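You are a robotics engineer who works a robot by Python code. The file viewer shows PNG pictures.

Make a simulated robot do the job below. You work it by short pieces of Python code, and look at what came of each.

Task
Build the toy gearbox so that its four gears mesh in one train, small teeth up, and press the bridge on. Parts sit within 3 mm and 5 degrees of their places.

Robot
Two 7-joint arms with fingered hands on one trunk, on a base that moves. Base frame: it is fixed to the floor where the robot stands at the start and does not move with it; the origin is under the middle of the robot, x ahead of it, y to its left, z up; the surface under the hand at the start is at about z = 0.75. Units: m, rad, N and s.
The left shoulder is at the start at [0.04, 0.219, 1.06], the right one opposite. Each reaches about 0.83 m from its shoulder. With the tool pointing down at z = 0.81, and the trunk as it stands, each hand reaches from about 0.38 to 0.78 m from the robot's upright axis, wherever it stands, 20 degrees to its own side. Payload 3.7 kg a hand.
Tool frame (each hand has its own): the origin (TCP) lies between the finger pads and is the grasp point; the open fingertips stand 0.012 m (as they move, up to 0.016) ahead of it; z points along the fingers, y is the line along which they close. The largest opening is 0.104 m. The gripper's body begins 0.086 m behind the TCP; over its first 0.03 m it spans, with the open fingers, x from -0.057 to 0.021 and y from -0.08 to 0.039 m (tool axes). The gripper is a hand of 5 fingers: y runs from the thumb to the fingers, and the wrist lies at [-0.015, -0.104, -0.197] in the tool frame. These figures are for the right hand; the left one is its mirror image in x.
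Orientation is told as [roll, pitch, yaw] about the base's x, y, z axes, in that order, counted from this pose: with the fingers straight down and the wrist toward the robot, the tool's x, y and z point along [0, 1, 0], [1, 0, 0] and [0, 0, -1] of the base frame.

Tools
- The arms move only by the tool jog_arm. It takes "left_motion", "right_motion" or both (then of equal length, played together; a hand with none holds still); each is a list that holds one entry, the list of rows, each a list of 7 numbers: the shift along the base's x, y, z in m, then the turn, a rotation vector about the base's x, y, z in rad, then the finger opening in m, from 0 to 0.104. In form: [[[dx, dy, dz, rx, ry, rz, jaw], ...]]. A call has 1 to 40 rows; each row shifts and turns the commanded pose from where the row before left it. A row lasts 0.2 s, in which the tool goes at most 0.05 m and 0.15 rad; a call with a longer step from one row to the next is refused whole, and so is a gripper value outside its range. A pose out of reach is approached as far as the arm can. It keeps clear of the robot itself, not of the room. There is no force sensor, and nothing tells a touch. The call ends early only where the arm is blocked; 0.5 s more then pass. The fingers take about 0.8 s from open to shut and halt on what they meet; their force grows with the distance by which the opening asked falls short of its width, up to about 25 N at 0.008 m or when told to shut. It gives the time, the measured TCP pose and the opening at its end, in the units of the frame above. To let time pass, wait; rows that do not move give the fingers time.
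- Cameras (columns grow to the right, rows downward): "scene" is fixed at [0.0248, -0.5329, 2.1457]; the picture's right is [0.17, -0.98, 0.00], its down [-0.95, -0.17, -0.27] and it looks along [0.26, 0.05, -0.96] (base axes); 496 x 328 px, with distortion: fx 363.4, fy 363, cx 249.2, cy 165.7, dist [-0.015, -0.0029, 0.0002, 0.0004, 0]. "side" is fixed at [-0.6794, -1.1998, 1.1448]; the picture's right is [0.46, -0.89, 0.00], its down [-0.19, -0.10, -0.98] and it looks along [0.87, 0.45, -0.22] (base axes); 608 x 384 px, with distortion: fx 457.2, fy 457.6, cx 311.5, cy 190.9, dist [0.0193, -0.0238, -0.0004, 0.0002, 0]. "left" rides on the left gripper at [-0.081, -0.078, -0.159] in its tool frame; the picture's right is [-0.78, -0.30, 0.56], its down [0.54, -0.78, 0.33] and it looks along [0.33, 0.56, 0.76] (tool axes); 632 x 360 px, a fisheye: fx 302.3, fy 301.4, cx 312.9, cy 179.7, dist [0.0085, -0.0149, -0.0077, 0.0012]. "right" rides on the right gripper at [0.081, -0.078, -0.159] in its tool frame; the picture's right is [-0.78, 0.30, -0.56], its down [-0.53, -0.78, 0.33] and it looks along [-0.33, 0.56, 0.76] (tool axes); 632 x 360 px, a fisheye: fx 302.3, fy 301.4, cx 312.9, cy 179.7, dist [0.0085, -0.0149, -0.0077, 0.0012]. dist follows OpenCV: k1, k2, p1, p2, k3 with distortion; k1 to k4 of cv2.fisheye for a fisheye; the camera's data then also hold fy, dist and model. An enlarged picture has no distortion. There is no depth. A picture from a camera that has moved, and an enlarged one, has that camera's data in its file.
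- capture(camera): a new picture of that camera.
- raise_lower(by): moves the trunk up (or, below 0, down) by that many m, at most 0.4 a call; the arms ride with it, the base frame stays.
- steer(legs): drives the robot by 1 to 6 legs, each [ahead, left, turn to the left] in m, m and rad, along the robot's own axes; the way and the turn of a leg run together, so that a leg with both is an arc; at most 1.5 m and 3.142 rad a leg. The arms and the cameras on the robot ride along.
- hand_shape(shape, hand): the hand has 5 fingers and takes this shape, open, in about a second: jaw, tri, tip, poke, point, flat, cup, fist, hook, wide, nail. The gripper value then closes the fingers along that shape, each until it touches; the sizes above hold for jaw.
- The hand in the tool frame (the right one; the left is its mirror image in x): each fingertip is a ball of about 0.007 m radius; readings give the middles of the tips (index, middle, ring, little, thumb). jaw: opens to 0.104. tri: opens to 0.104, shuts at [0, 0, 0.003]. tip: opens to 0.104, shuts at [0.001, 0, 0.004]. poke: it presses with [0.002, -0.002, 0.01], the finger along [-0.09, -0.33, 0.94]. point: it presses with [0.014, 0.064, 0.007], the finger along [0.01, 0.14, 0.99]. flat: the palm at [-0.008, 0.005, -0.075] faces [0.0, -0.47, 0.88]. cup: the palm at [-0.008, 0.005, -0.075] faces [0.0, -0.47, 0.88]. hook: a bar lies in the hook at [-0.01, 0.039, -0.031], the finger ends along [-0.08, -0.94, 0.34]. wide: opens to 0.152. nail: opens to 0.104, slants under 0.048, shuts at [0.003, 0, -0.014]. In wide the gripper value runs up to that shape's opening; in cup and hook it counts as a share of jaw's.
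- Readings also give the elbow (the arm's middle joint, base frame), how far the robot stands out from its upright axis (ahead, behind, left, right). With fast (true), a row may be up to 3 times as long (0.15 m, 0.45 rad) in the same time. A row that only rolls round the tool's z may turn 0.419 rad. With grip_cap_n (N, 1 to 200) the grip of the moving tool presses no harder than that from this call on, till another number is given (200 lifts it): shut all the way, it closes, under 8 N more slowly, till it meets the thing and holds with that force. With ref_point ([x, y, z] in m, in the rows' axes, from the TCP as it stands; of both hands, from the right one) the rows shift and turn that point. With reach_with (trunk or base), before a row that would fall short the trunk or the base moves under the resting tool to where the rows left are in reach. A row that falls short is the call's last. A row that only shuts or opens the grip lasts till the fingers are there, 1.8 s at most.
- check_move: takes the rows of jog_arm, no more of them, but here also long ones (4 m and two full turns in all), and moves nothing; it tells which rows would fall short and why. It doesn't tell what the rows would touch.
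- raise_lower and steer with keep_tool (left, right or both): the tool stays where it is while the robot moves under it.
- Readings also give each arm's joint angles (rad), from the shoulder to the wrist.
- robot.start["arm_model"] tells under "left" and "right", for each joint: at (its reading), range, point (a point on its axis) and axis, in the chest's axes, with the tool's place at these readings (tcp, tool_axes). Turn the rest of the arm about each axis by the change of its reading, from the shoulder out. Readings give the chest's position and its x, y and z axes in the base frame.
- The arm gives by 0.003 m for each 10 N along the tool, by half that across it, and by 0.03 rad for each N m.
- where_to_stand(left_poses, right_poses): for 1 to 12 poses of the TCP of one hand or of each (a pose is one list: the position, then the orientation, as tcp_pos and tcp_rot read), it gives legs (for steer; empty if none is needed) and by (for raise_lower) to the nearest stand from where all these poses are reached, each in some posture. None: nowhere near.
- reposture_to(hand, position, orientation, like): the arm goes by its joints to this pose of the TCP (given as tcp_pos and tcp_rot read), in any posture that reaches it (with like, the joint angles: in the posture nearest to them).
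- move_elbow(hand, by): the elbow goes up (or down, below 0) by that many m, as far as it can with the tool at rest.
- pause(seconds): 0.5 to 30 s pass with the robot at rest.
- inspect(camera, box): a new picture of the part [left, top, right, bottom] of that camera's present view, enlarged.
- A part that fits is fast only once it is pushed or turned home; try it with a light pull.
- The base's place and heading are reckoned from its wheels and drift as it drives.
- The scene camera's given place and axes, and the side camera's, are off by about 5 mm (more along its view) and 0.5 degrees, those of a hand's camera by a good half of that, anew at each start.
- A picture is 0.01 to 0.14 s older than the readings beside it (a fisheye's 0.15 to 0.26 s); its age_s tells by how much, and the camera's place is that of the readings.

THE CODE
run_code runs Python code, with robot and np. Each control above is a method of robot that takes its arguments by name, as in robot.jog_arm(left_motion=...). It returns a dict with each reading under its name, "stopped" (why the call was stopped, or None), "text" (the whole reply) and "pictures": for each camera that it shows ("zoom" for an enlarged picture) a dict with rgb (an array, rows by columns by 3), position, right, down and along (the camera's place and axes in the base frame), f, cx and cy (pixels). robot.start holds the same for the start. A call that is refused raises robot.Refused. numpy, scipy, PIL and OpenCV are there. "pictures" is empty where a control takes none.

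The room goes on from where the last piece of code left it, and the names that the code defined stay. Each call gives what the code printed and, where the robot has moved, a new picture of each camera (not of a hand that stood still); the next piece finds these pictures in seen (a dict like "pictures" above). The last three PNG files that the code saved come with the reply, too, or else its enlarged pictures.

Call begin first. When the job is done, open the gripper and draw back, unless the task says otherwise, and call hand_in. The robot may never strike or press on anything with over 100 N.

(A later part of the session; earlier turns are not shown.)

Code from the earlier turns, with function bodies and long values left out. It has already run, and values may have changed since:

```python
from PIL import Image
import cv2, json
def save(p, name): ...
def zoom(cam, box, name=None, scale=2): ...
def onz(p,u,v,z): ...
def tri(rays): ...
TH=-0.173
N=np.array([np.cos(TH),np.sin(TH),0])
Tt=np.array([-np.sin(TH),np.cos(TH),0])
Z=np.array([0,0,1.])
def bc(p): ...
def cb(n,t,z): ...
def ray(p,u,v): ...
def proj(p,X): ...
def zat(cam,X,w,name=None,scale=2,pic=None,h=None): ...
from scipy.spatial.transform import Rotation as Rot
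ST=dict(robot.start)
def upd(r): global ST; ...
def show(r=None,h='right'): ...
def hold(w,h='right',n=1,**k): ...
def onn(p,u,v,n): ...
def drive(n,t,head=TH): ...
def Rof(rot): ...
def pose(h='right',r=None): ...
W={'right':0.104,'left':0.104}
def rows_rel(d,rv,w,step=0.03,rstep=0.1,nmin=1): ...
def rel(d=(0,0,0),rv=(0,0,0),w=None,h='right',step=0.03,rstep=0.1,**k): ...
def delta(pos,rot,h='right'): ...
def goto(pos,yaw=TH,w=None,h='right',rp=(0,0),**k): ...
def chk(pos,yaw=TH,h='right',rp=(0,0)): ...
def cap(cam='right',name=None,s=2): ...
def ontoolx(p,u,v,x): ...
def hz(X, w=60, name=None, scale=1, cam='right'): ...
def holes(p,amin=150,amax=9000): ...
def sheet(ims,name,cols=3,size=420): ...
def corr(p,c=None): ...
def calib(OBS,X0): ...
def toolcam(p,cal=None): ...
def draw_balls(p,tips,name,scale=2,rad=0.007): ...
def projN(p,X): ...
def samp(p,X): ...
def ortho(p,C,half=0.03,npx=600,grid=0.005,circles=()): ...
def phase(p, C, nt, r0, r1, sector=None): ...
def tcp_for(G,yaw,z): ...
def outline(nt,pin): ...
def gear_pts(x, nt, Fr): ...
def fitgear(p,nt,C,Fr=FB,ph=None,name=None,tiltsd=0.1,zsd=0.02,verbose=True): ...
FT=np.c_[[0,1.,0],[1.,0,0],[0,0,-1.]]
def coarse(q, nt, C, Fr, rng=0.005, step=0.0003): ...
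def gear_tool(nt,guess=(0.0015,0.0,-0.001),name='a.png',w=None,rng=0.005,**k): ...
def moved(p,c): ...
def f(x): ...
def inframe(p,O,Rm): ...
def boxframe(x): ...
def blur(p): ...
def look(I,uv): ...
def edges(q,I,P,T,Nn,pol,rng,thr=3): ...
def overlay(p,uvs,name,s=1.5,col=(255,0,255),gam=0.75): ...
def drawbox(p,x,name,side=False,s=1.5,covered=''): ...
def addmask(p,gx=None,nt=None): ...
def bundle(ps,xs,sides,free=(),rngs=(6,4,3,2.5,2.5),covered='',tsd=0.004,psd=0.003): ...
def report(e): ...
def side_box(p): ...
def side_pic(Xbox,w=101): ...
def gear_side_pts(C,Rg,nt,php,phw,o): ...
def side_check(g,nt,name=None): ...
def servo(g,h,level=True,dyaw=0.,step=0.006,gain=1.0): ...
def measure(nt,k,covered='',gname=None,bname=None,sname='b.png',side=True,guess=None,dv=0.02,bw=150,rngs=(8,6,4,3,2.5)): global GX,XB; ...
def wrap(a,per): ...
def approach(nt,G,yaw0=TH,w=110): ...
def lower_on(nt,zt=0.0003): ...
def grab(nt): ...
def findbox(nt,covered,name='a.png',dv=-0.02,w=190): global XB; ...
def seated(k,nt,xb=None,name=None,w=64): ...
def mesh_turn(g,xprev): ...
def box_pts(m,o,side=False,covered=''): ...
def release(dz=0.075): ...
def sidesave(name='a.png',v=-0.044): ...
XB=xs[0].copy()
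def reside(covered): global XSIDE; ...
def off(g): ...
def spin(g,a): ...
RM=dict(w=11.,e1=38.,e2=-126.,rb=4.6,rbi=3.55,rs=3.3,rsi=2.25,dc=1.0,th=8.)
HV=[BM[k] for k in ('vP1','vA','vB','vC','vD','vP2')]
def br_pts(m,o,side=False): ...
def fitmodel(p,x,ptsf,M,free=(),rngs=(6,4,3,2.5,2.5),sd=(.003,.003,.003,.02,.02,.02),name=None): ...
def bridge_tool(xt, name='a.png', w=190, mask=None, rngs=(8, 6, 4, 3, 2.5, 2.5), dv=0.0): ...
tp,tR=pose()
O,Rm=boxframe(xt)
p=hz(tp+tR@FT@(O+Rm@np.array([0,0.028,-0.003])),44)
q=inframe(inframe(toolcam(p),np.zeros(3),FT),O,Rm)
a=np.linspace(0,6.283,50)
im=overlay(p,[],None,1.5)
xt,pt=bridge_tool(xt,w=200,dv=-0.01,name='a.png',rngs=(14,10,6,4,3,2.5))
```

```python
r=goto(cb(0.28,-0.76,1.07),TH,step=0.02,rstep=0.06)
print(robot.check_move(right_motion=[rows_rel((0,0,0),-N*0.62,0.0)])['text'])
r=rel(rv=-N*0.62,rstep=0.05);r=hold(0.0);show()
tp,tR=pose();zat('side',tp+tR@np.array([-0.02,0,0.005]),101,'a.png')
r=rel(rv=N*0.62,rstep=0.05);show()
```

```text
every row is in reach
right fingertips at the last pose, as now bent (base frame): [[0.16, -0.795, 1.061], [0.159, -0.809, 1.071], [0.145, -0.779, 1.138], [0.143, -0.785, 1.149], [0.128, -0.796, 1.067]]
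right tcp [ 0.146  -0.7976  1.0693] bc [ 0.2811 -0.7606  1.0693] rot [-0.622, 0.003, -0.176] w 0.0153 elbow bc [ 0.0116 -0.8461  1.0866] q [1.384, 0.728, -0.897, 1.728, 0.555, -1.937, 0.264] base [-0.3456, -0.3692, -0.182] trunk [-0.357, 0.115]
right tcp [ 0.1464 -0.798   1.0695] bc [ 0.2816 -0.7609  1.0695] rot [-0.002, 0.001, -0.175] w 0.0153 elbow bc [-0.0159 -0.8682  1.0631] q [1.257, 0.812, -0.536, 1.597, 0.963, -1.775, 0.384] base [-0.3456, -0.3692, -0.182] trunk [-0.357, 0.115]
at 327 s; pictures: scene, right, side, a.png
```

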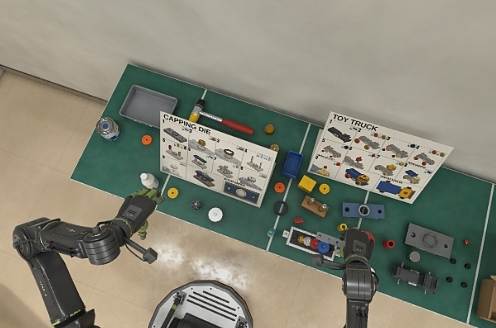

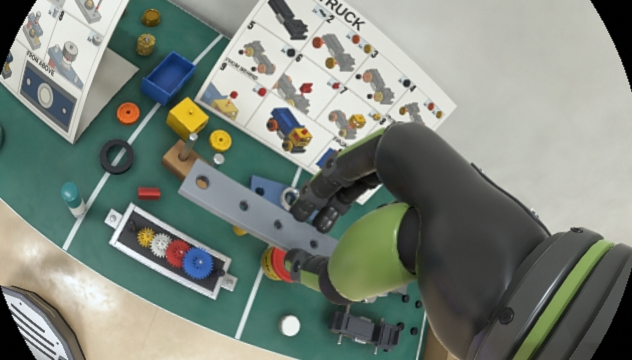

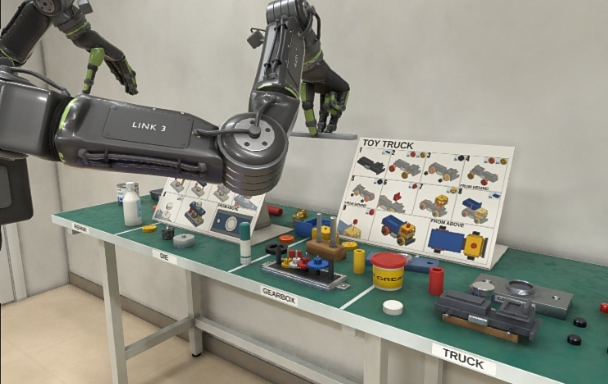

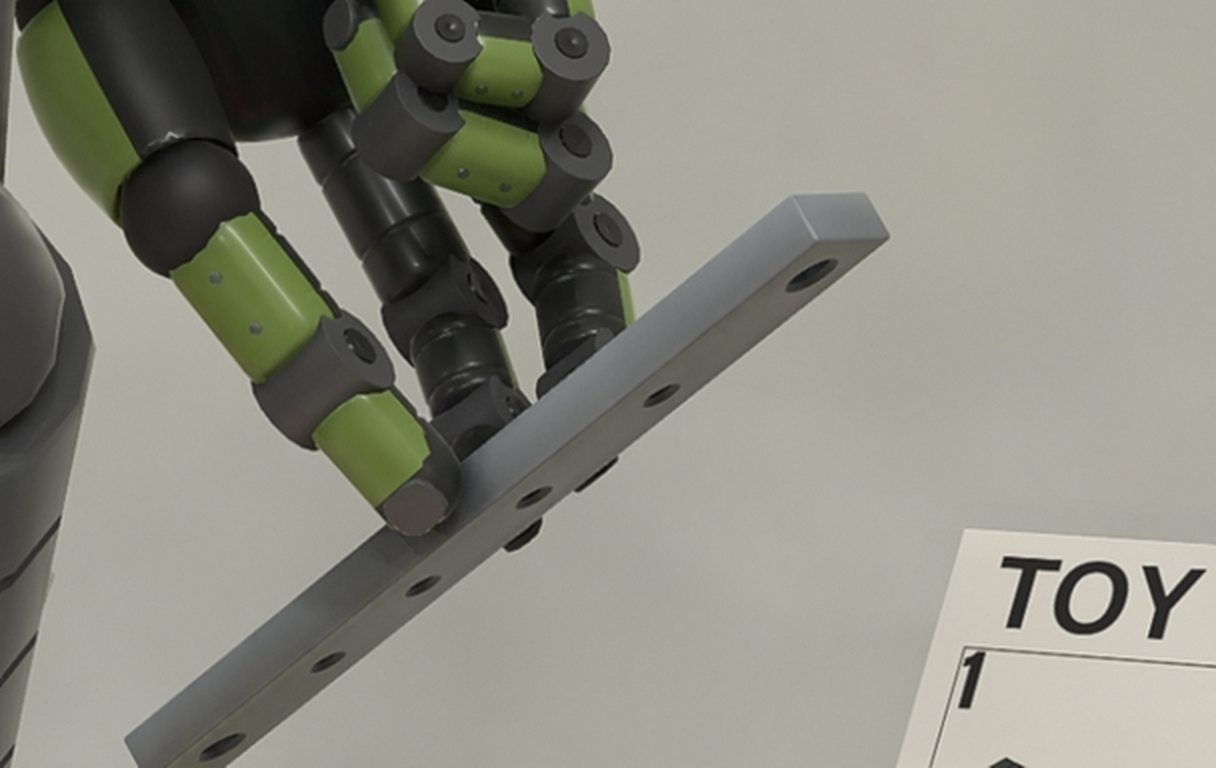

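```python
RM['th']=9.0
def br_side_pts(m,o):
    P=[];T=[];Nn=[];pol=[];tag=[]
    def seg(a,b,n,tg,k):
        a=np.array(a,float);b=np.array(b,float)
        for f in (np.arange(k)+.5)/k: P.append(a+f*(b-a));T.append((b-a)/np.linalg.norm(b-a));Nn.append(n);pol.append(0);tag.append(tg)
    w=11.;th=m['th'];e1,e2=m['e1'],m['e2'];b=0.2
    for v0,v1,nm in ((e1-2,-20,'L'),(-70,e2+2,'R')):
        seg((-w+b,v0,-th+b),(-w+b,v1,-th+b),(0,0,-1),'bot'+nm,20);seg((w-b,v0,-b),(w-b,v1,-b),(0,0,1),'far'+nm,20)
    seg((-w+b,e1-b,-1),(-w+b,e1-b,-th+1),(-1,1,0),'vL',10);seg((w-b,e2+b,-1),(w-b,e2+b,-th+1),(1,-1,0),'vR',10)
    seg((-w+1.5,e1-b,-b),(w-1.5,e1-b,-b),(0,0,1),'endL',10);seg((-w+1.5,e2+b,-th+b),(w-1.5,e2+b,-th+b),(0,0,-1),'endR',10)
    return np.array(P)/1000,np.array(T,float),np.array(Nn,float),np.array(pol),np.array(tag)
def mask_bridge(p,xt):
    addmask(p);q=inframe(inframe(toolcam(p),np.zeros(3),FT),*boxframe(xt))
    c=np.array([(u,v,z) for u in (-12,12) for v in (39,-127) for z in (0.5,-9.5)])/1000
    m=p['mask'].astype(np.uint8);cv2.fillConvexPoly(m,cv2.convexHull(np.round(projN(q,c)).astype(np.int32)),1);p['mask']=m>0;return p
def frame2x(O,Rm):
    e=Rot.from_matrix(Rm).as_euler('xyz');return np.r_[O,e[2],e[0],e[1]]
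def ends(x):
    O,Rm=boxframe(x);return np.array([O+Rm@np.array([0,v,-9])/1000-np.array([0,v,0])/1000 for v in (HV[0],HV[5])])*1000
def joint(x,views,sd=(.003,.003,.003,.03,.03,.03),rngs=(4,3,2.5,2.5),dsd=0.0005):
    # views: (camera in the box frame, points function, may shift in depth)
    y=np.r_[x,0];y0=y.copy()
    def cam(q,y,sh):
        if not sh: return q
        d=np.array([0,-0.01,0])-q['position'];q=dict(q);q['position']=q['position']+y[6]*d/np.linalg.norm(d);return q
    for rng in rngs:
        E=[]
        for q0,f,sh in views:
            q=inframe(cam(q0,y,sh),*boxframe(y[:6]));P,T,Nn,pol,tag=f(RM,q['position']*1000);tg,mm,w=edges(q,blur(q0),P,T,Nn,pol,rng)
            if 'mask' in q0:
                ij=np.round(tg).astype(int).clip(0,q0['mask'].shape[0]-1);w=w*(~q0['mask'][ij[:,1],ij[:,0]])
            E.append([tg,mm,w,None,P,tag])
        g=lambda y:np.concatenate([((projN(inframe(cam(v[0],y,v[2]),*boxframe(y[:6])),e[4])-e[0])*e[1]).sum(1) for v,e in zip(views,E)])
        s=np.r_[sd,dsd];r0=g(y);h=1e-5;J=np.array([(g(y+h*e)-r0)/h for e in np.eye(7)]).T;w0=np.concatenate([e[2] for e in E]);dy=np.zeros(7)
        for it in range(12):
            r_=r0+J@dy;w=w0/np.sqrt(1+(r_/(0.6 if it>2 else rng/2))**2)
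            dy=np.linalg.lstsq(np.vstack([J*w[:,None],np.diag(1/s)]),-np.r_[r0*w,(y-y0)/s],rcond=None)[0]
        y=y+dy
    k=0
    for e in E: report(e+[r_[k:k+len(e[0])]]);k+=len(e[0])
    return y
def measure_br(hname=None,sname='b.png',first=False):
    global xt,XB
    xt,pt=bridge_tool(xt,w=200,dv=-0.01,name=None,rngs=(10,6,4,3,2.5))
    O,Rm=boxframe(XB);pb=mask_bridge(hz(O+Rm@np.array([-0.005,0.005,-0.03]),180),xt)
    xs,_,E=bundle([pb],[XB],[0],rngs=(8,6,4,3,2.5),covered='ABCD');report(E[0]);xb=xs[0];XB=xb.copy();XB[4:]=0
    if hname: drawbox(pb,xb,hname,covered='ABCD')
    qb=inframe(pb,*boxframe(xb));qt=inframe(toolcam(pb),np.zeros(3),FT)
    Rbt=Rot.from_matrix(np.c_[qb['right'],qb['down'],qb['along']]@np.c_[qt['right'],qt['down'],qt['along']].T).as_matrix();tb=qb['position']-Rbt@qt['position']
    O,Rm=boxframe(xt);x=frame2x(tb+Rbt@O,Rbt@Rm);print('hand only: hole bottoms from the pegs (P1,P2) mm',ends(x).ravel(),'deg',np.degrees(x[3:]))
    qh=dict(pt);qh.update({k:qb[k] for k in ('position','right','down','along')})
    ps=side_pic(np.array([0,-0.044,x[2]-0.015]));qs=side_box(ps)
    y=joint(x,[(qh,br_pts,True),(qs,br_side_pts,False)],rngs=(6,4,3,2.5,2.5));x=y[:6]
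    print('joint',ends(x).ravel(),'deg',np.degrees(x[3:]),'depth mm %.2f'%(y[6]*1000))
    if sname: q=inframe(qs,*boxframe(x));overlay(ps,projN(q,br_side_pts(RM,None)[0]),sname,2)
    return dict(x=x,tb=tb)
r=goto(cb(0.29,-0.74,0.95),TH,step=0.02)
r=goto(cb(0.335,-0.75,0.90),TH,step=0.02);r=hold(0.0);show()
xt,pt=bridge_tool(xt,w=200,dv=-0.01,name=None,rngs=(14,10,6,4,3,2.5))
_am=addmask
def findbox_br():
    global addmask
    addmask=lambda p,*a:mask_bridge2(p)
    try: return findbox(None,'ABCD',dv=-0.03,w=170)
    finally: addmask=_am
def mask_bridge2(p):
    _am(p);q=inframe(inframe(toolcam(p),np.zeros(3),FT),*boxframe(xt))
    c=np.array([(u,v,z) for u in (-12,12) for v in (39,-127) for z in (0.5,-9.5)])/1000
    m=p['mask'].astype(np.uint8);cv2.fillConvexPoly(m,cv2.convexHull(np.round(projN(q,c)).astype(np.int32)),1);p['mask']=m>0;return p
p,xb=findbox_br();PS=sidesave('b.png')
```

```text
right tcp [ 0.2032 -0.7961  0.8994] bc [ 0.3372 -0.7492  0.8994] rot [0.002, -0.003, -0.167] w 0.0141 elbow bc [-0.0289 -0.8528  0.9895] q [0.946, 0.74, -0.6, 1.471, 0.796, -1.37, 0.353] base [-0.3456, -0.3692, -0.182] trunk [-0.357, 0.115]
far:-0.1(27) h0:0.3(24) h1:0.1(21) h2:0.1(24) h3:0.1(23)
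bridge middle in tool (ahead,left,up) mm [-4.5032  1.4342 -0.6684] yaw, roll(about ahead), pitch deg [ 1.7824  1.1579 -0.2679]
e1:0.5(38) e2:0.0(40) e3:1.3(15) e5:0.4(20) e10:-0.6(9) e7:1.1(12) e8:2.1(7) e9:-0.3(8) tA:1.7(13) tB:1.6(16) tC:0.6(24) tD:0.7(19) P1:0.3(30) fP1:-0.2(12) P2:-0.0(22) fP2:-0.8(5)
box [ 0.1634 -0.7085  0.8097 -0.1429  0.      0.    ] [ 0.2829 -0.6698  0.8097]
at 331 s; pictures: scene, right, side, a.png, b.png
```

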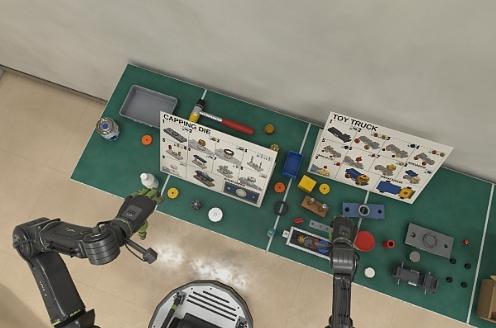

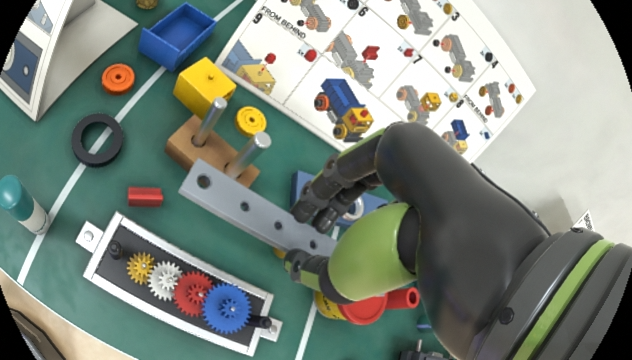

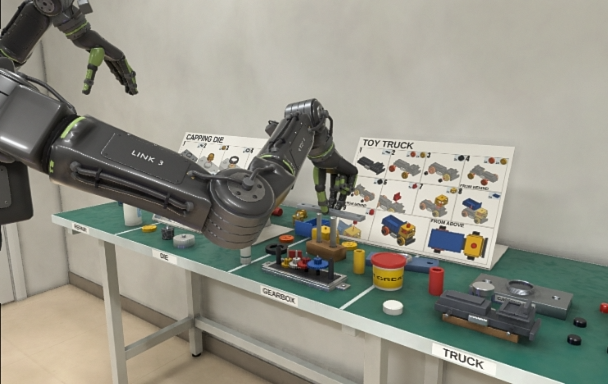

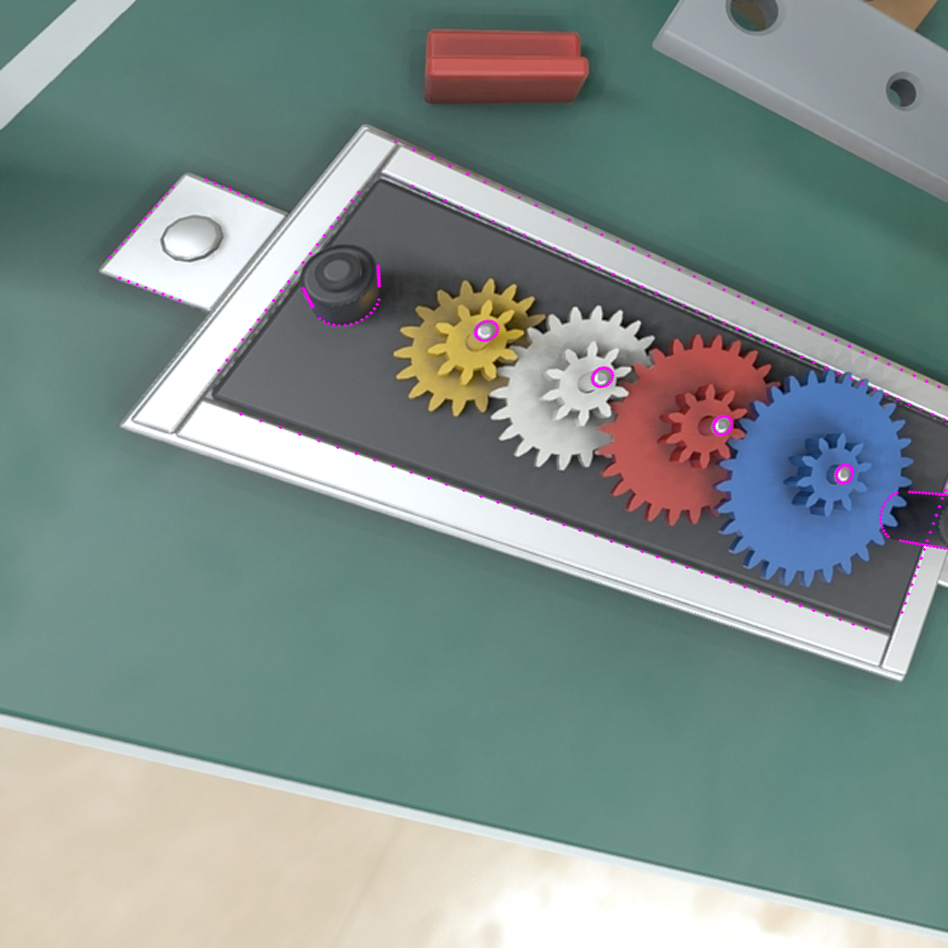

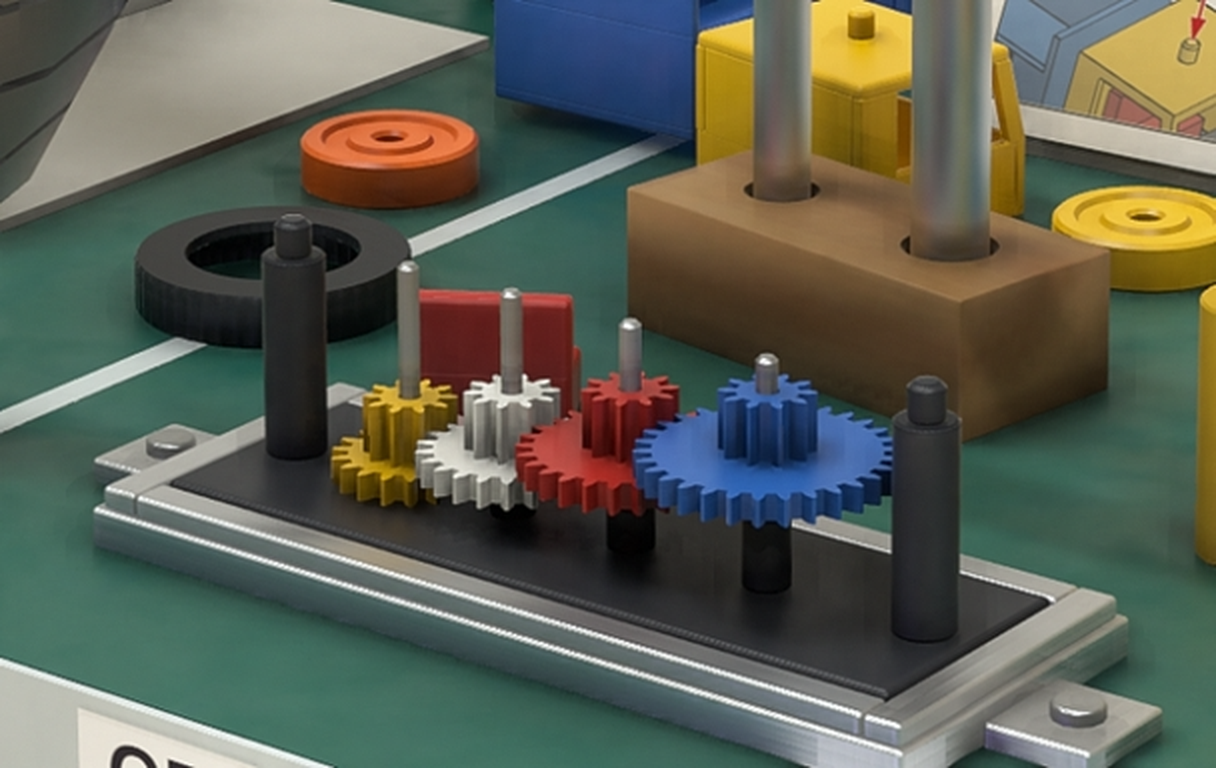

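```python
reside('ABCD')
O,Rm=boxframe(XB)
tgt=O+Rm@np.array([0.0045,-0.044-0.0015,0.032])
r=goto([tgt[0],tgt[1],0.88],XB[3]-xt[3],step=0.015);r=goto(tgt,XB[3]-xt[3],step=0.01);r=hold(0.0);show()
b=measure_br('a.png')
```

```text
top:-0.3(14) P1:0.2(32) fP1:-0.1(13) P2:0.3(32) fP2:-0.1(14)
side shift [0.0018 0.0057 0.0311 0.0044 0.0716 0.026 ]
right tcp [ 0.1628 -0.754   0.8421] bc [ 0.2902 -0.7147  0.8421] rot [-0.004, 0.003, -0.174] w 0.0141 elbow bc [-0.0626 -0.8612  0.9625] q [0.752, 0.789, -0.632, 1.693, 0.709, -1.325, 0.536] base [-0.3456, -0.3692, -0.182] trunk [-0.357, 0.115]
far:-0.3(27) h0:-0.1(15) h1:-0.3(17) h2:-0.1(20) h3:-0.1(24)
bridge middle in tool (ahead,left,up) mm [-4.3862  1.5487 -0.5116] yaw, roll(about ahead), pitch deg [ 3.7829  0.9564 -1.2235]
e2:-0.1(34) e5:0.1(20) e7:0.1(12) e8:-0.1(8) e9:-0.0(8) tB:0.0(4) P1:-0.3(30) fP1:-0.1(14)
hand only: hole bottoms from the pegs (P1,P2) mm [ 1.6906 -0.8094 23.3592  6.2693 -0.7232 21.4006] deg [ 1.807   0.7799 -1.1916]
far:0.3(27) h0:0.3(15) h1:-0.3(16) h2:-0.1(22) h3:-0.1(24)
botL:0.1(20) farL:0.1(19) botR:-0.1(20) farR:-0.3(20) vL:0.4(10) vR:-0.3(10) endL:-0.1(10) endR:-0.1(10)
joint [ 1.6963 -0.6041 24.1595  6.5242 -0.5119 22.3637] deg [ 1.8664  0.7171 -4.4796] depth mm -0.93
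at 334 s; pictures: scene, right, side, a.png, b.png
```

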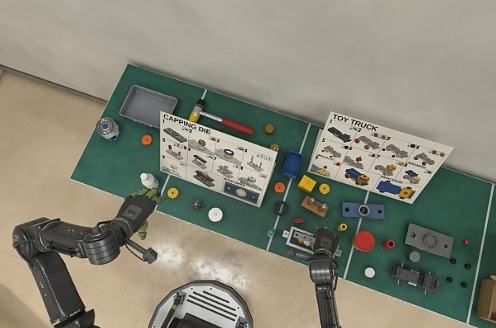

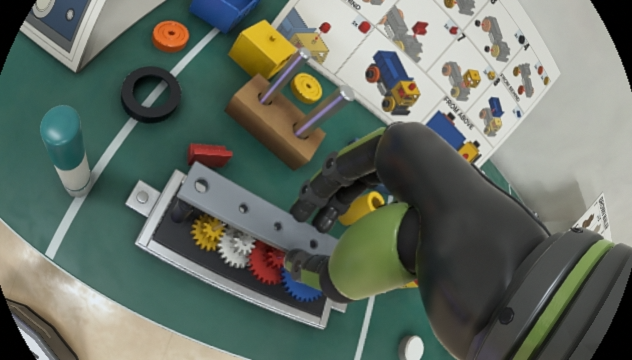

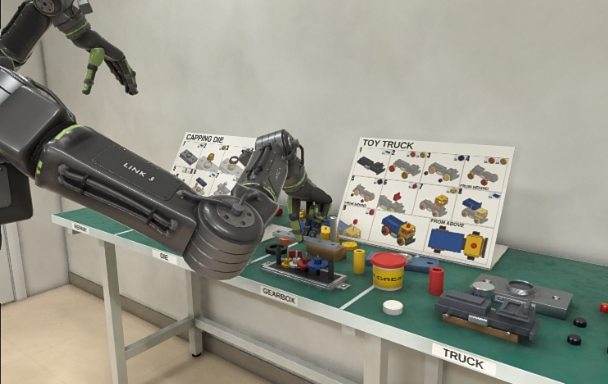

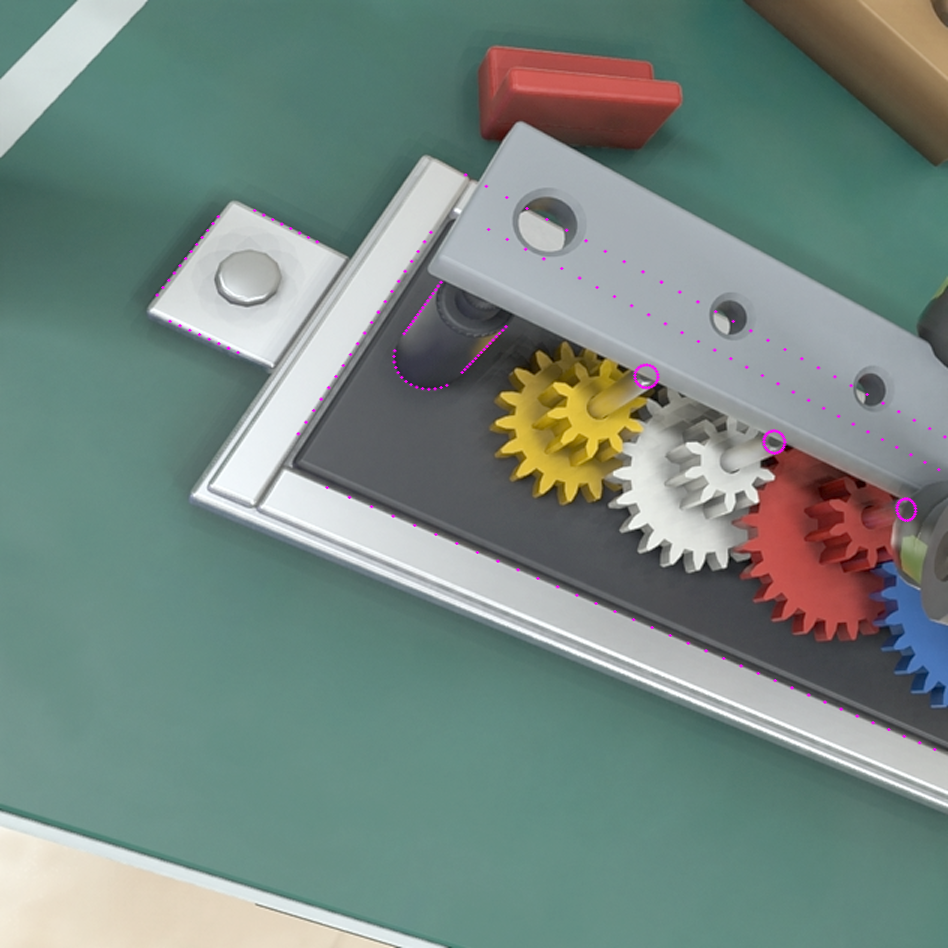

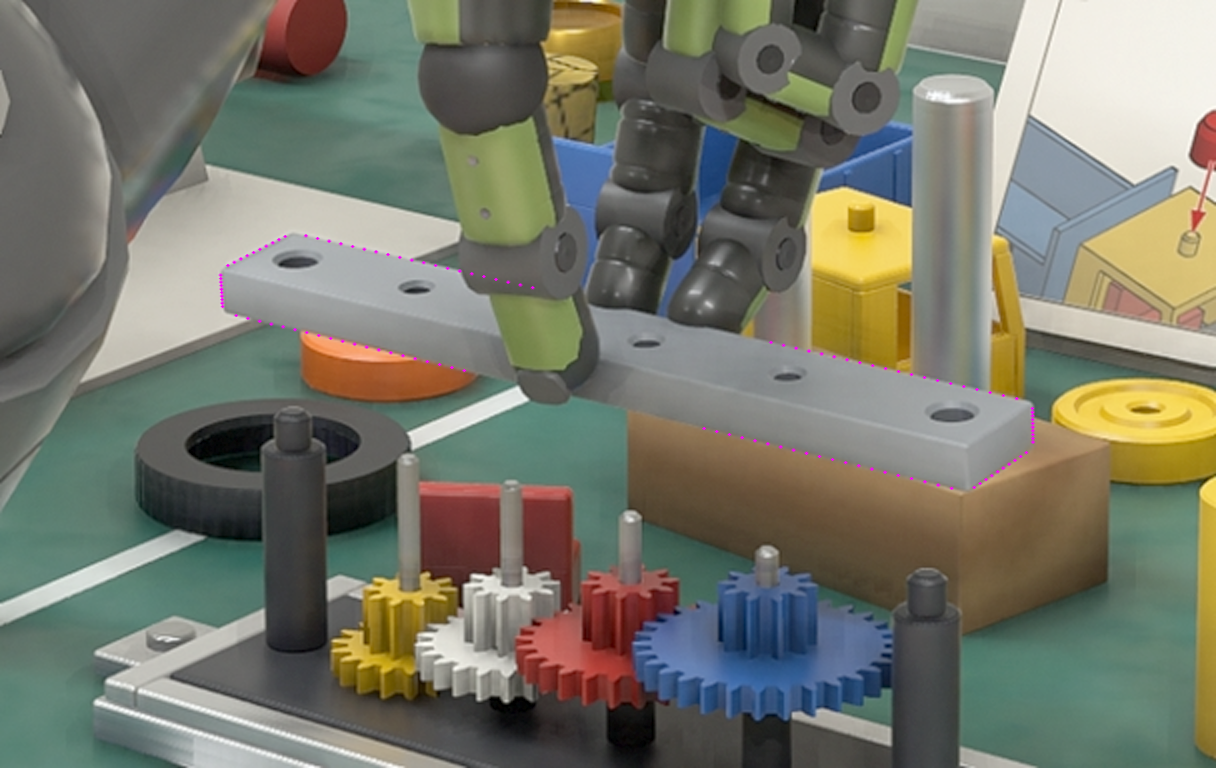

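```python
def servo_br(b,h,gain=(1,1,1),step=0.005):
    O,Rm=boxframe(b['x']);mid=O+Rm@np.array([0,-0.044,-0.009])
    x=b['x'];Rt=boxframe(np.r_[0,0,0,x[3:]*(1-np.array(gain))])[1]
    rv=Rot.from_matrix(Rt@Rm.T).as_rotvec();arm=mid-b['tb'];d=np.array([0,-0.044,h])-mid-(Rot.from_rotvec(rv).apply(arm)-arm)
    Rb=boxframe(XB)[1];d=Rb@d;rv=Rb@rv;print('move mm',d*1000,'turn',np.degrees(rv))
    if abs(d[2])>0.003: rel([d[0],d[1],0],rv,rstep=0.03);rel([0,0,d[2]],step=step)
    else: rel(d,rv,rstep=0.03)
    hold(W['right'])
servo_br(b,0.009);b=measure_br(sname=None)
servo_br(b,0.0065);show();b=measure_br('a.png')
```

```text
move mm [ -3.4094   1.0195 -14.5692] turn [-0.1565  4.534  -1.8935]
far:-0.1(28) h0:0.1(24) h1:-0.1(24) h2:-0.1(24) h3:0.1(24)
bridge middle in tool (ahead,left,up) mm [-4.3856  2.242  -0.2566] yaw, roll(about ahead), pitch deg [ 1.747   1.0866 -1.9612]
e2:-0.1(32) e5:0.3(20) e7:0.1(12) e8:-0.1(8) e9:0.1(8) P1:-0.3(12) fP1:-0.1(14)
hand only: hole bottoms from the pegs (P1,P2) mm [ 2.4383  0.1987  7.7607 -2.5588  0.2857  7.4976] deg [-1.9856  0.1048  2.2319]
far:0.3(27) h0:0.1(24) h1:-0.1(24) h2:-0.1(24) h3:-0.1(24)
botL:0.1(19) farL:-0.3(18) botR:0.1(20) farR:-0.1(19) vL:0.3(10) vR:-0.5(10) endL:0.1(10) endR:-0.1(10)
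joint [ 2.6254  0.3369  8.063  -2.7621  0.4426  9.2426] deg [-2.1457 -0.4696  0.0508] depth mm -1.21
move mm [ 0.1199 -0.3009 -2.17  ] turn [ 0.4555 -0.1251  2.1454]
right tcp [ 0.1605 -0.7548  0.825 ] bc [ 0.288  -0.7159  0.825 ] rot [-0.011, 0.077, -0.171] w 0.0133 elbow bc [-0.0612 -0.8558  0.9588] q [0.768, 0.761, -0.653, 1.63, 0.731, -1.36, 0.503] base [-0.3456, -0.3692, -0.182] trunk [-0.357, 0.115]
far:-0.1(28) h0:0.1(24) h1:-0.1(24) h2:0.3(24) h3:0.1(23)
bridge middle in tool (ahead,left,up) mm [-3.8033  1.5407 -1.1076] yaw, roll(about ahead), pitch deg [ 3.8714  2.0477 -2.7855]
e2:-0.1(33) e5:0.3(20) e7:-0.0(12) e8:-0.1(8) e9:-0.1(8) fP1:-0.0(14)
hand only: hole bottoms from the pegs (P1,P2) mm [-1.9941 -0.9029  7.5407  3.191  -0.7436  3.1906] deg [2.1192 1.7328 1.7728]
far:0.3(28) h0:0.1(24) h1:-0.1(24) h2:0.1(23) h3:-0.1(23)
botL:-0.1(20) farL:0.1(18) botR:-0.1(20) farR:-0.1(20) vL:-0.7(10) vR:-0.3(10) endL:-0.3(10) endR:0.1(10)
joint [-2.2675 -0.6156  8.7701  3.3237 -0.4121  3.5479] deg [2.2379 2.0794 0.2793] depth mm -0.67
at 338 s; pictures: scene, right, side, a.png, b.png
```

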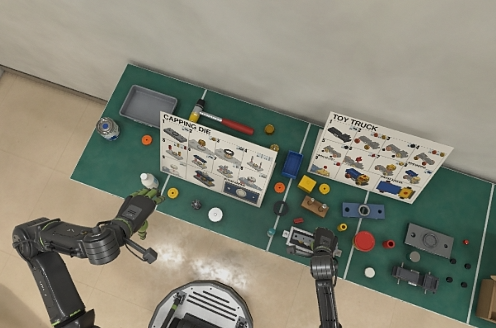

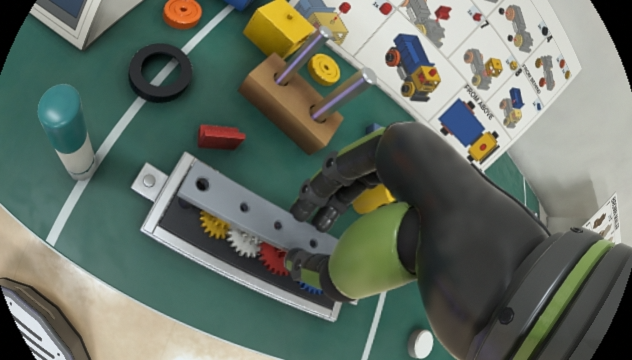

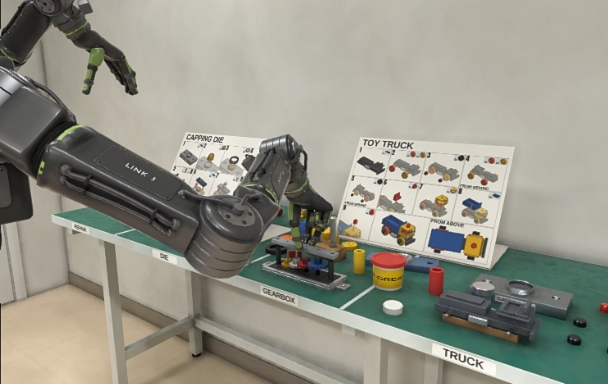

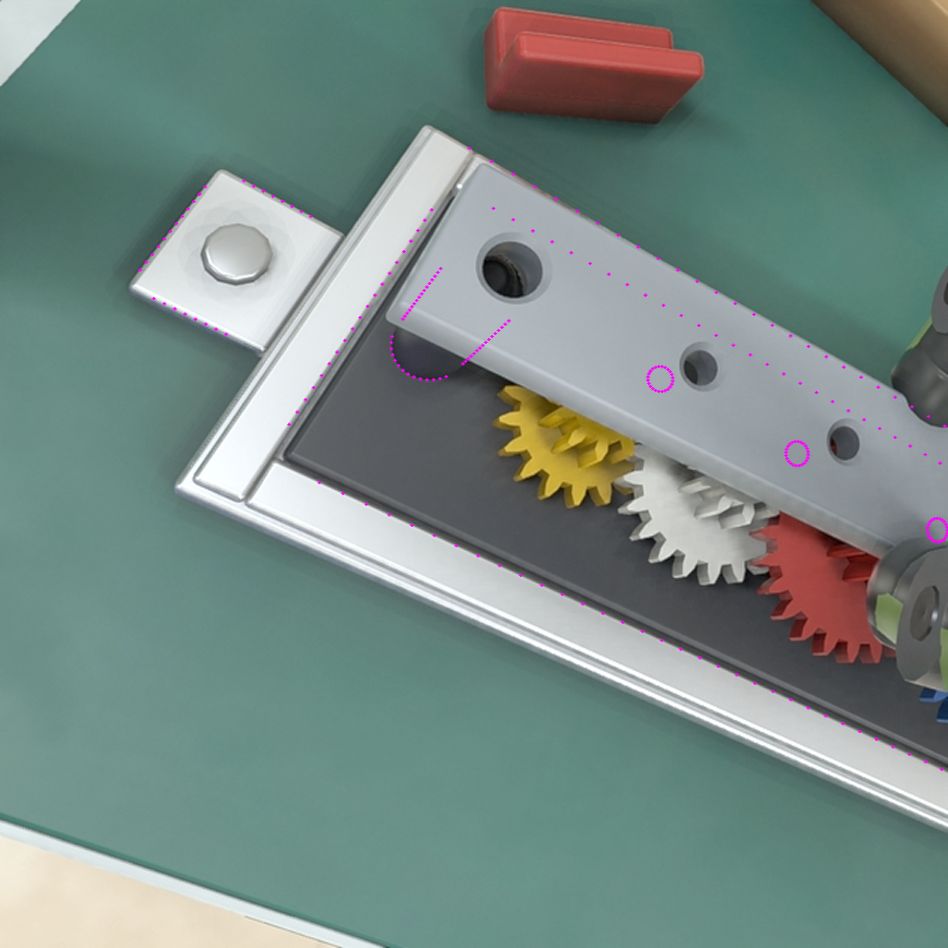

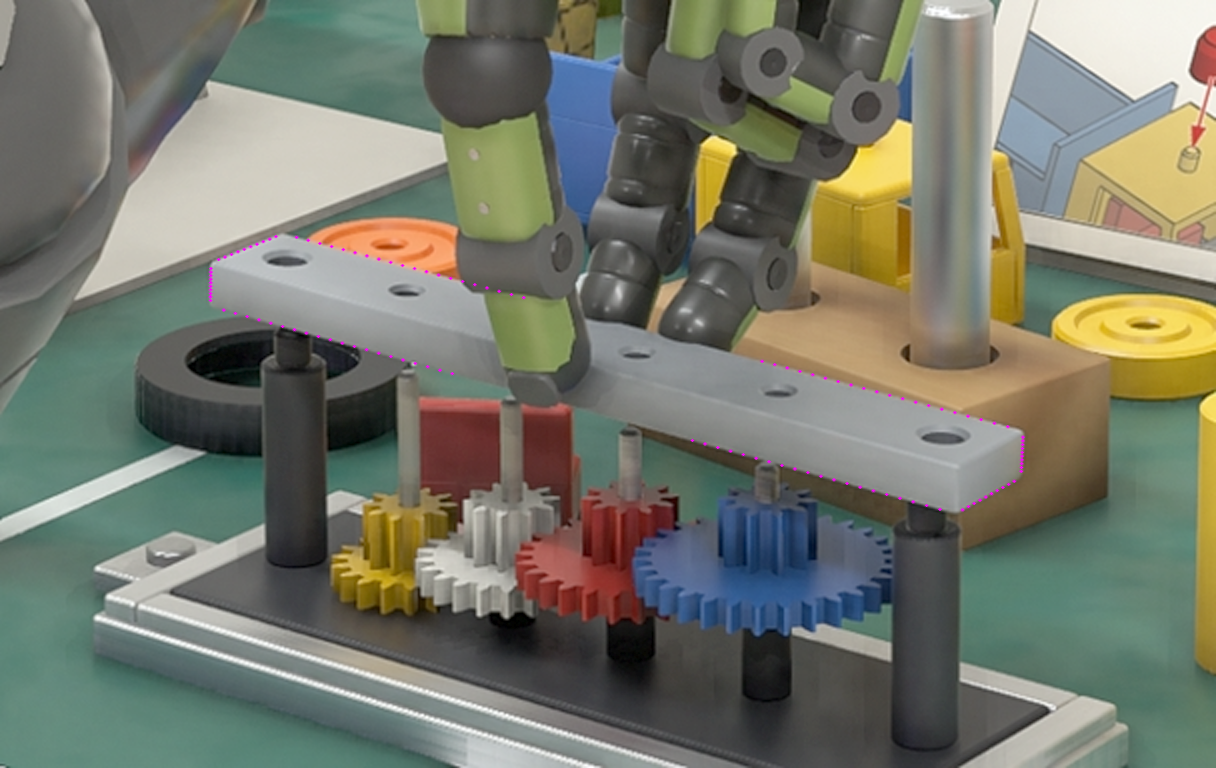

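```python
servo_br(b,0.0065,gain=(0.55,0.6,0.0));b=measure_br(sname='b.png');print(ST['right_fingertips'],ST['right_grip_width'])
```

```text
move mm [-0.4889  0.6974  0.3927] turn [-1.2397  0.1404 -1.2247]
far:0.1(28) h0:0.1(24) h1:-0.1(24) h2:-0.1(24) h3:-0.0(24)
bridge middle in tool (ahead,left,up) mm [-4.2222  2.0319 -0.3677] yaw, roll(about ahead), pitch deg [ 2.911   1.4297 -2.5508]
e2:-0.1(32) e5:0.3(20) e7:0.3(12) e8:-0.1(8) e9:0.2(8) P1:-0.3(4) fP1:-0.1(14)
hand only: hole bottoms from the pegs (P1,P2) mm [0.2554 0.1351 5.8128 0.8225 0.1374 6.3945] deg [ 0.2194 -0.2317  1.5757]
far:0.3(27) h0:0.1(24) h1:-0.1(24) h2:-0.1(24) h3:-0.1(24)
botL:-0.1(19) farL:-0.1(19) botR:0.1(20) farR:-0.1(20) vL:0.3(10) vR:-0.5(10) endL:-0.1(10) endR:-0.0(10)
joint [0.2618 0.2827 6.2256 0.6682 0.2892 7.5368] deg [ 0.1578 -0.522   0.442 ] depth mm -0.82
[[0.0085, 0.0128, 0.0038], [-0.0082, 0.0149, 0.0036], [-0.0249, -0.0042, -0.0663], [-0.0367, -0.0055, -0.071], [0.0003, -0.0168, 0.0034]] 0.0155
at 339 s; pictures: scene, side, b.png
```

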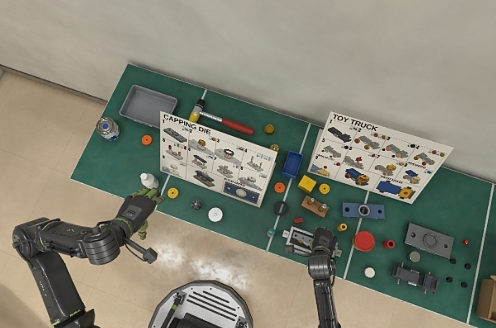

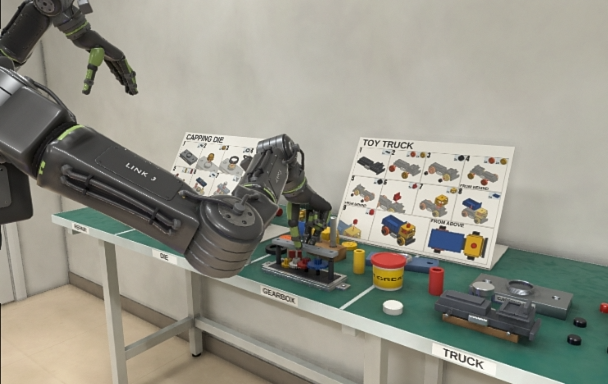

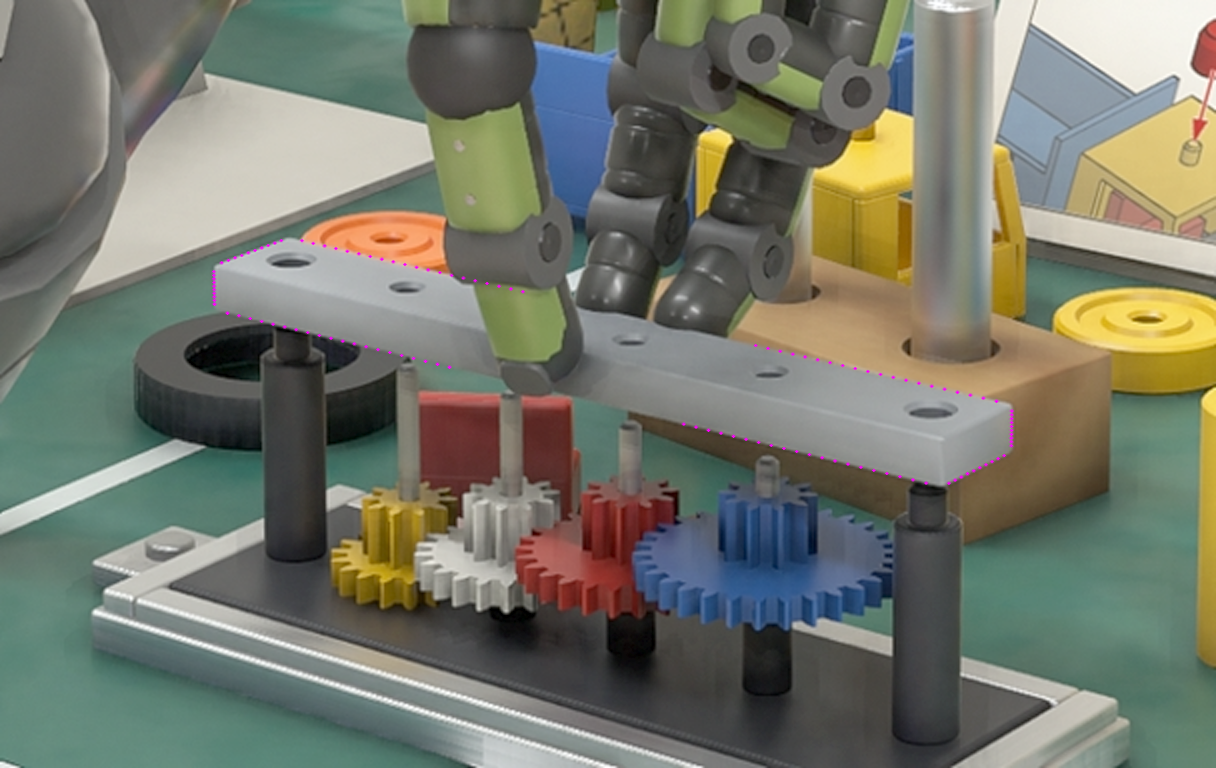

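```python
Rb=boxframe(XB)[1]
r=rel(Rb@np.array([-0.0003,-0.0002,-0.006]),step=0.0015);r=hold(0.0);show()
b=measure_br('a.png')
```

```text
right tcp [ 0.1597 -0.7542  0.8184] bc [ 0.2871 -0.7155  0.8184] rot [-0.034, 0.069, -0.189] w 0.0155 elbow bc [-0.058  -0.8543  0.9571] q [0.759, 0.756, -0.665, 1.641, 0.691, -1.361, 0.529] base [-0.3456, -0.3692, -0.182] trunk [-0.357, 0.115]
far:-2.3(19) h0:0.1(24) h1:-0.1(22) h2:0.1(24) h3:-0.1(24)
bridge middle in tool (ahead,left,up) mm [-4.1875  2.0045 -0.4577] yaw, roll(about ahead), pitch deg [ 2.6043  1.8679 -2.9002]
e2:0.1(32) e5:0.3(20) e7:-0.1(12) e8:-0.1(8) e9:0.0(8) fP1:-0.1(14)
hand only: hole bottoms from the pegs (P1,P2) mm [-0.2071  0.0147  0.8052 -0.3831  0.0157  0.3126] deg [-0.066   0.1961  1.1827]
far:-1.9(26) h0:-0.1(24) h1:-0.3(24) h2:-0.1(24) h3:-0.1(24)
botL:-0.1(20) farL:0.1(16) botR:-0.1(20) farR:0.1(20) vL:0.1(10) vR:-0.1(10) endL:-0.1(10) endR:0.3(10)
joint [-0.2297  0.1885  1.3526 -0.3861  0.1897  0.7682] deg [-0.0623  0.2326 -0.0012] depth mm -0.46
at 341 s; pictures: scene, right, side, a.png, b.png
```

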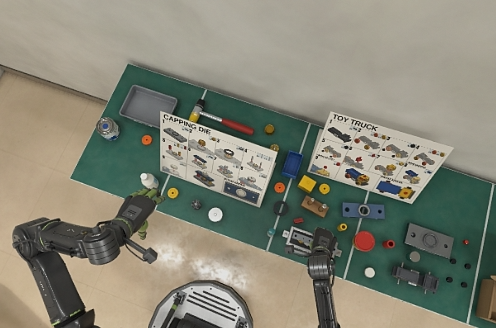

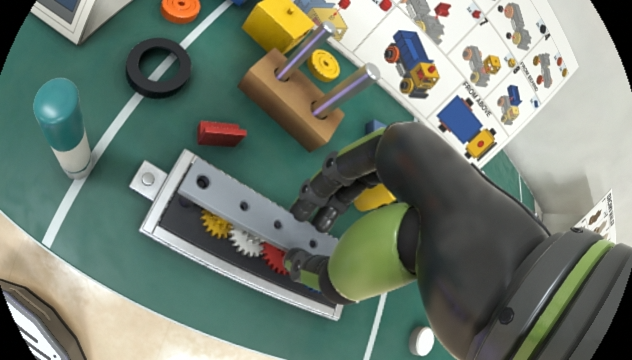

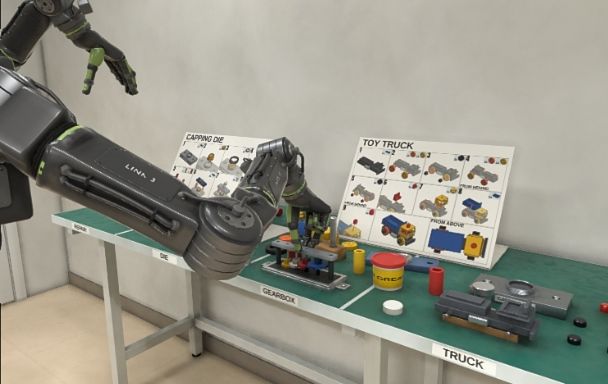

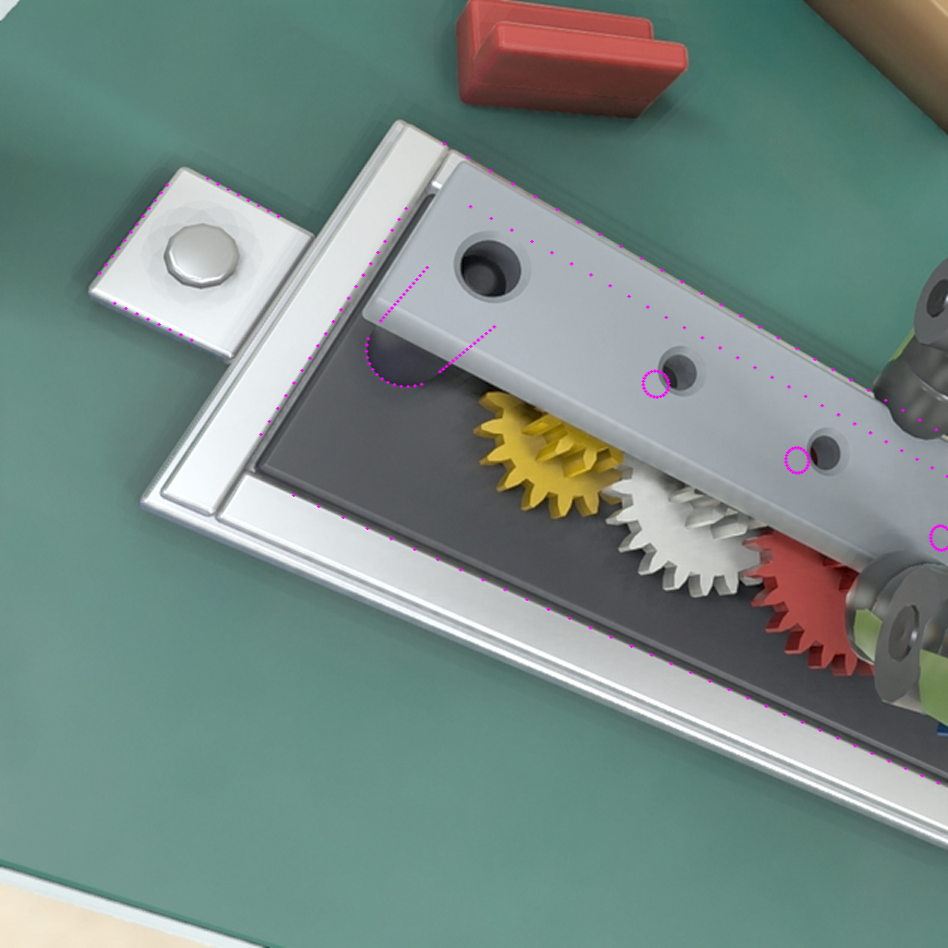

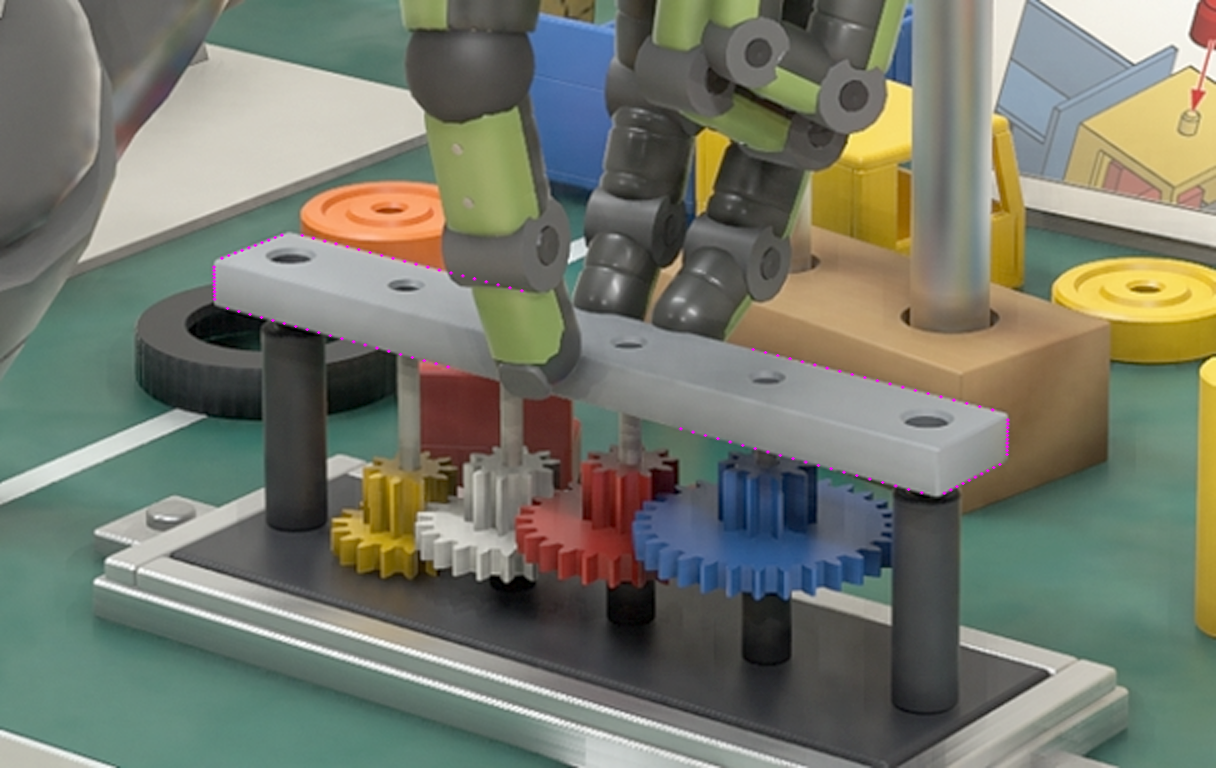

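```python
qs=side_box(PS)
for nm,v,uvs in (('P1',HV[0],[(293,219),(294,252)]),('P2',HV[5],[(927,383),(926,419)])):
    for u,w_ in uvs:
        o,d=ray(qs,u/2-.25,w_/2-.25);s=(np.array([0,v/1000])-o[:2])@d[:2]/(d[:2]@d[:2]);print(nm,(o+s*d)*1000)
r=rel([0,0,-0.0025],step=0.0007);r=hold(0.0);show()
b=measure_br()
```

```text
P1 [-0.0021 28.0223  3.3497]
P1 [ 0.0567 27.9545 -3.1743]
P2 [   0.0304 -115.953     2.9487]
P2 [  -0.0319 -115.8607   -3.6356]
right tcp [ 0.1589 -0.7537  0.8165] bc [ 0.2863 -0.7151  0.8165] rot [-0.034, 0.069, -0.189] w 0.0136 elbow bc [-0.0593 -0.8523  0.9539] q [0.754, 0.756, -0.667, 1.642, 0.688, -1.356, 0.531] base [-0.3456, -0.3692, -0.182] trunk [-0.357, 0.115]
far:-0.1(27) h0:0.1(24) h1:-0.3(19) h2:-0.1(24) h3:0.0(23)
bridge middle in tool (ahead,left,up) mm [-3.733   2.0311 -0.7775] yaw, roll(about ahead), pitch deg [ 2.6912  1.1503 -3.3002]
e2:-0.1(29) e3:0.1(21) e5:0.1(20) e7:0.1(12) e8:-0.3(8) e9:0.0(8) fP1:-0.1(13)
hand only: hole bottoms from the pegs (P1,P2) mm [-0.5537  0.2734 -3.0093 -0.3288  0.2793 -1.728 ] deg [ 0.0827 -0.5101  0.7624]
far:-0.1(27) h0:0.1(24) h1:-0.1(20) h2:0.1(24) h3:-0.1(23)
botL:-0.1(20) farL:0.1(19) botR:0.0(20) farR:0.1(20) vL:-0.3(10) vR:0.1(10) endL:-0.2(10) endR:0.2(10)
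joint [-0.3091  0.2615 -3.3612 -0.5592  0.2841 -0.8263] deg [-0.0962 -1.0092 -0.1931] depth mm -0.41
at 342 s; pictures: scene, side, b.png
```

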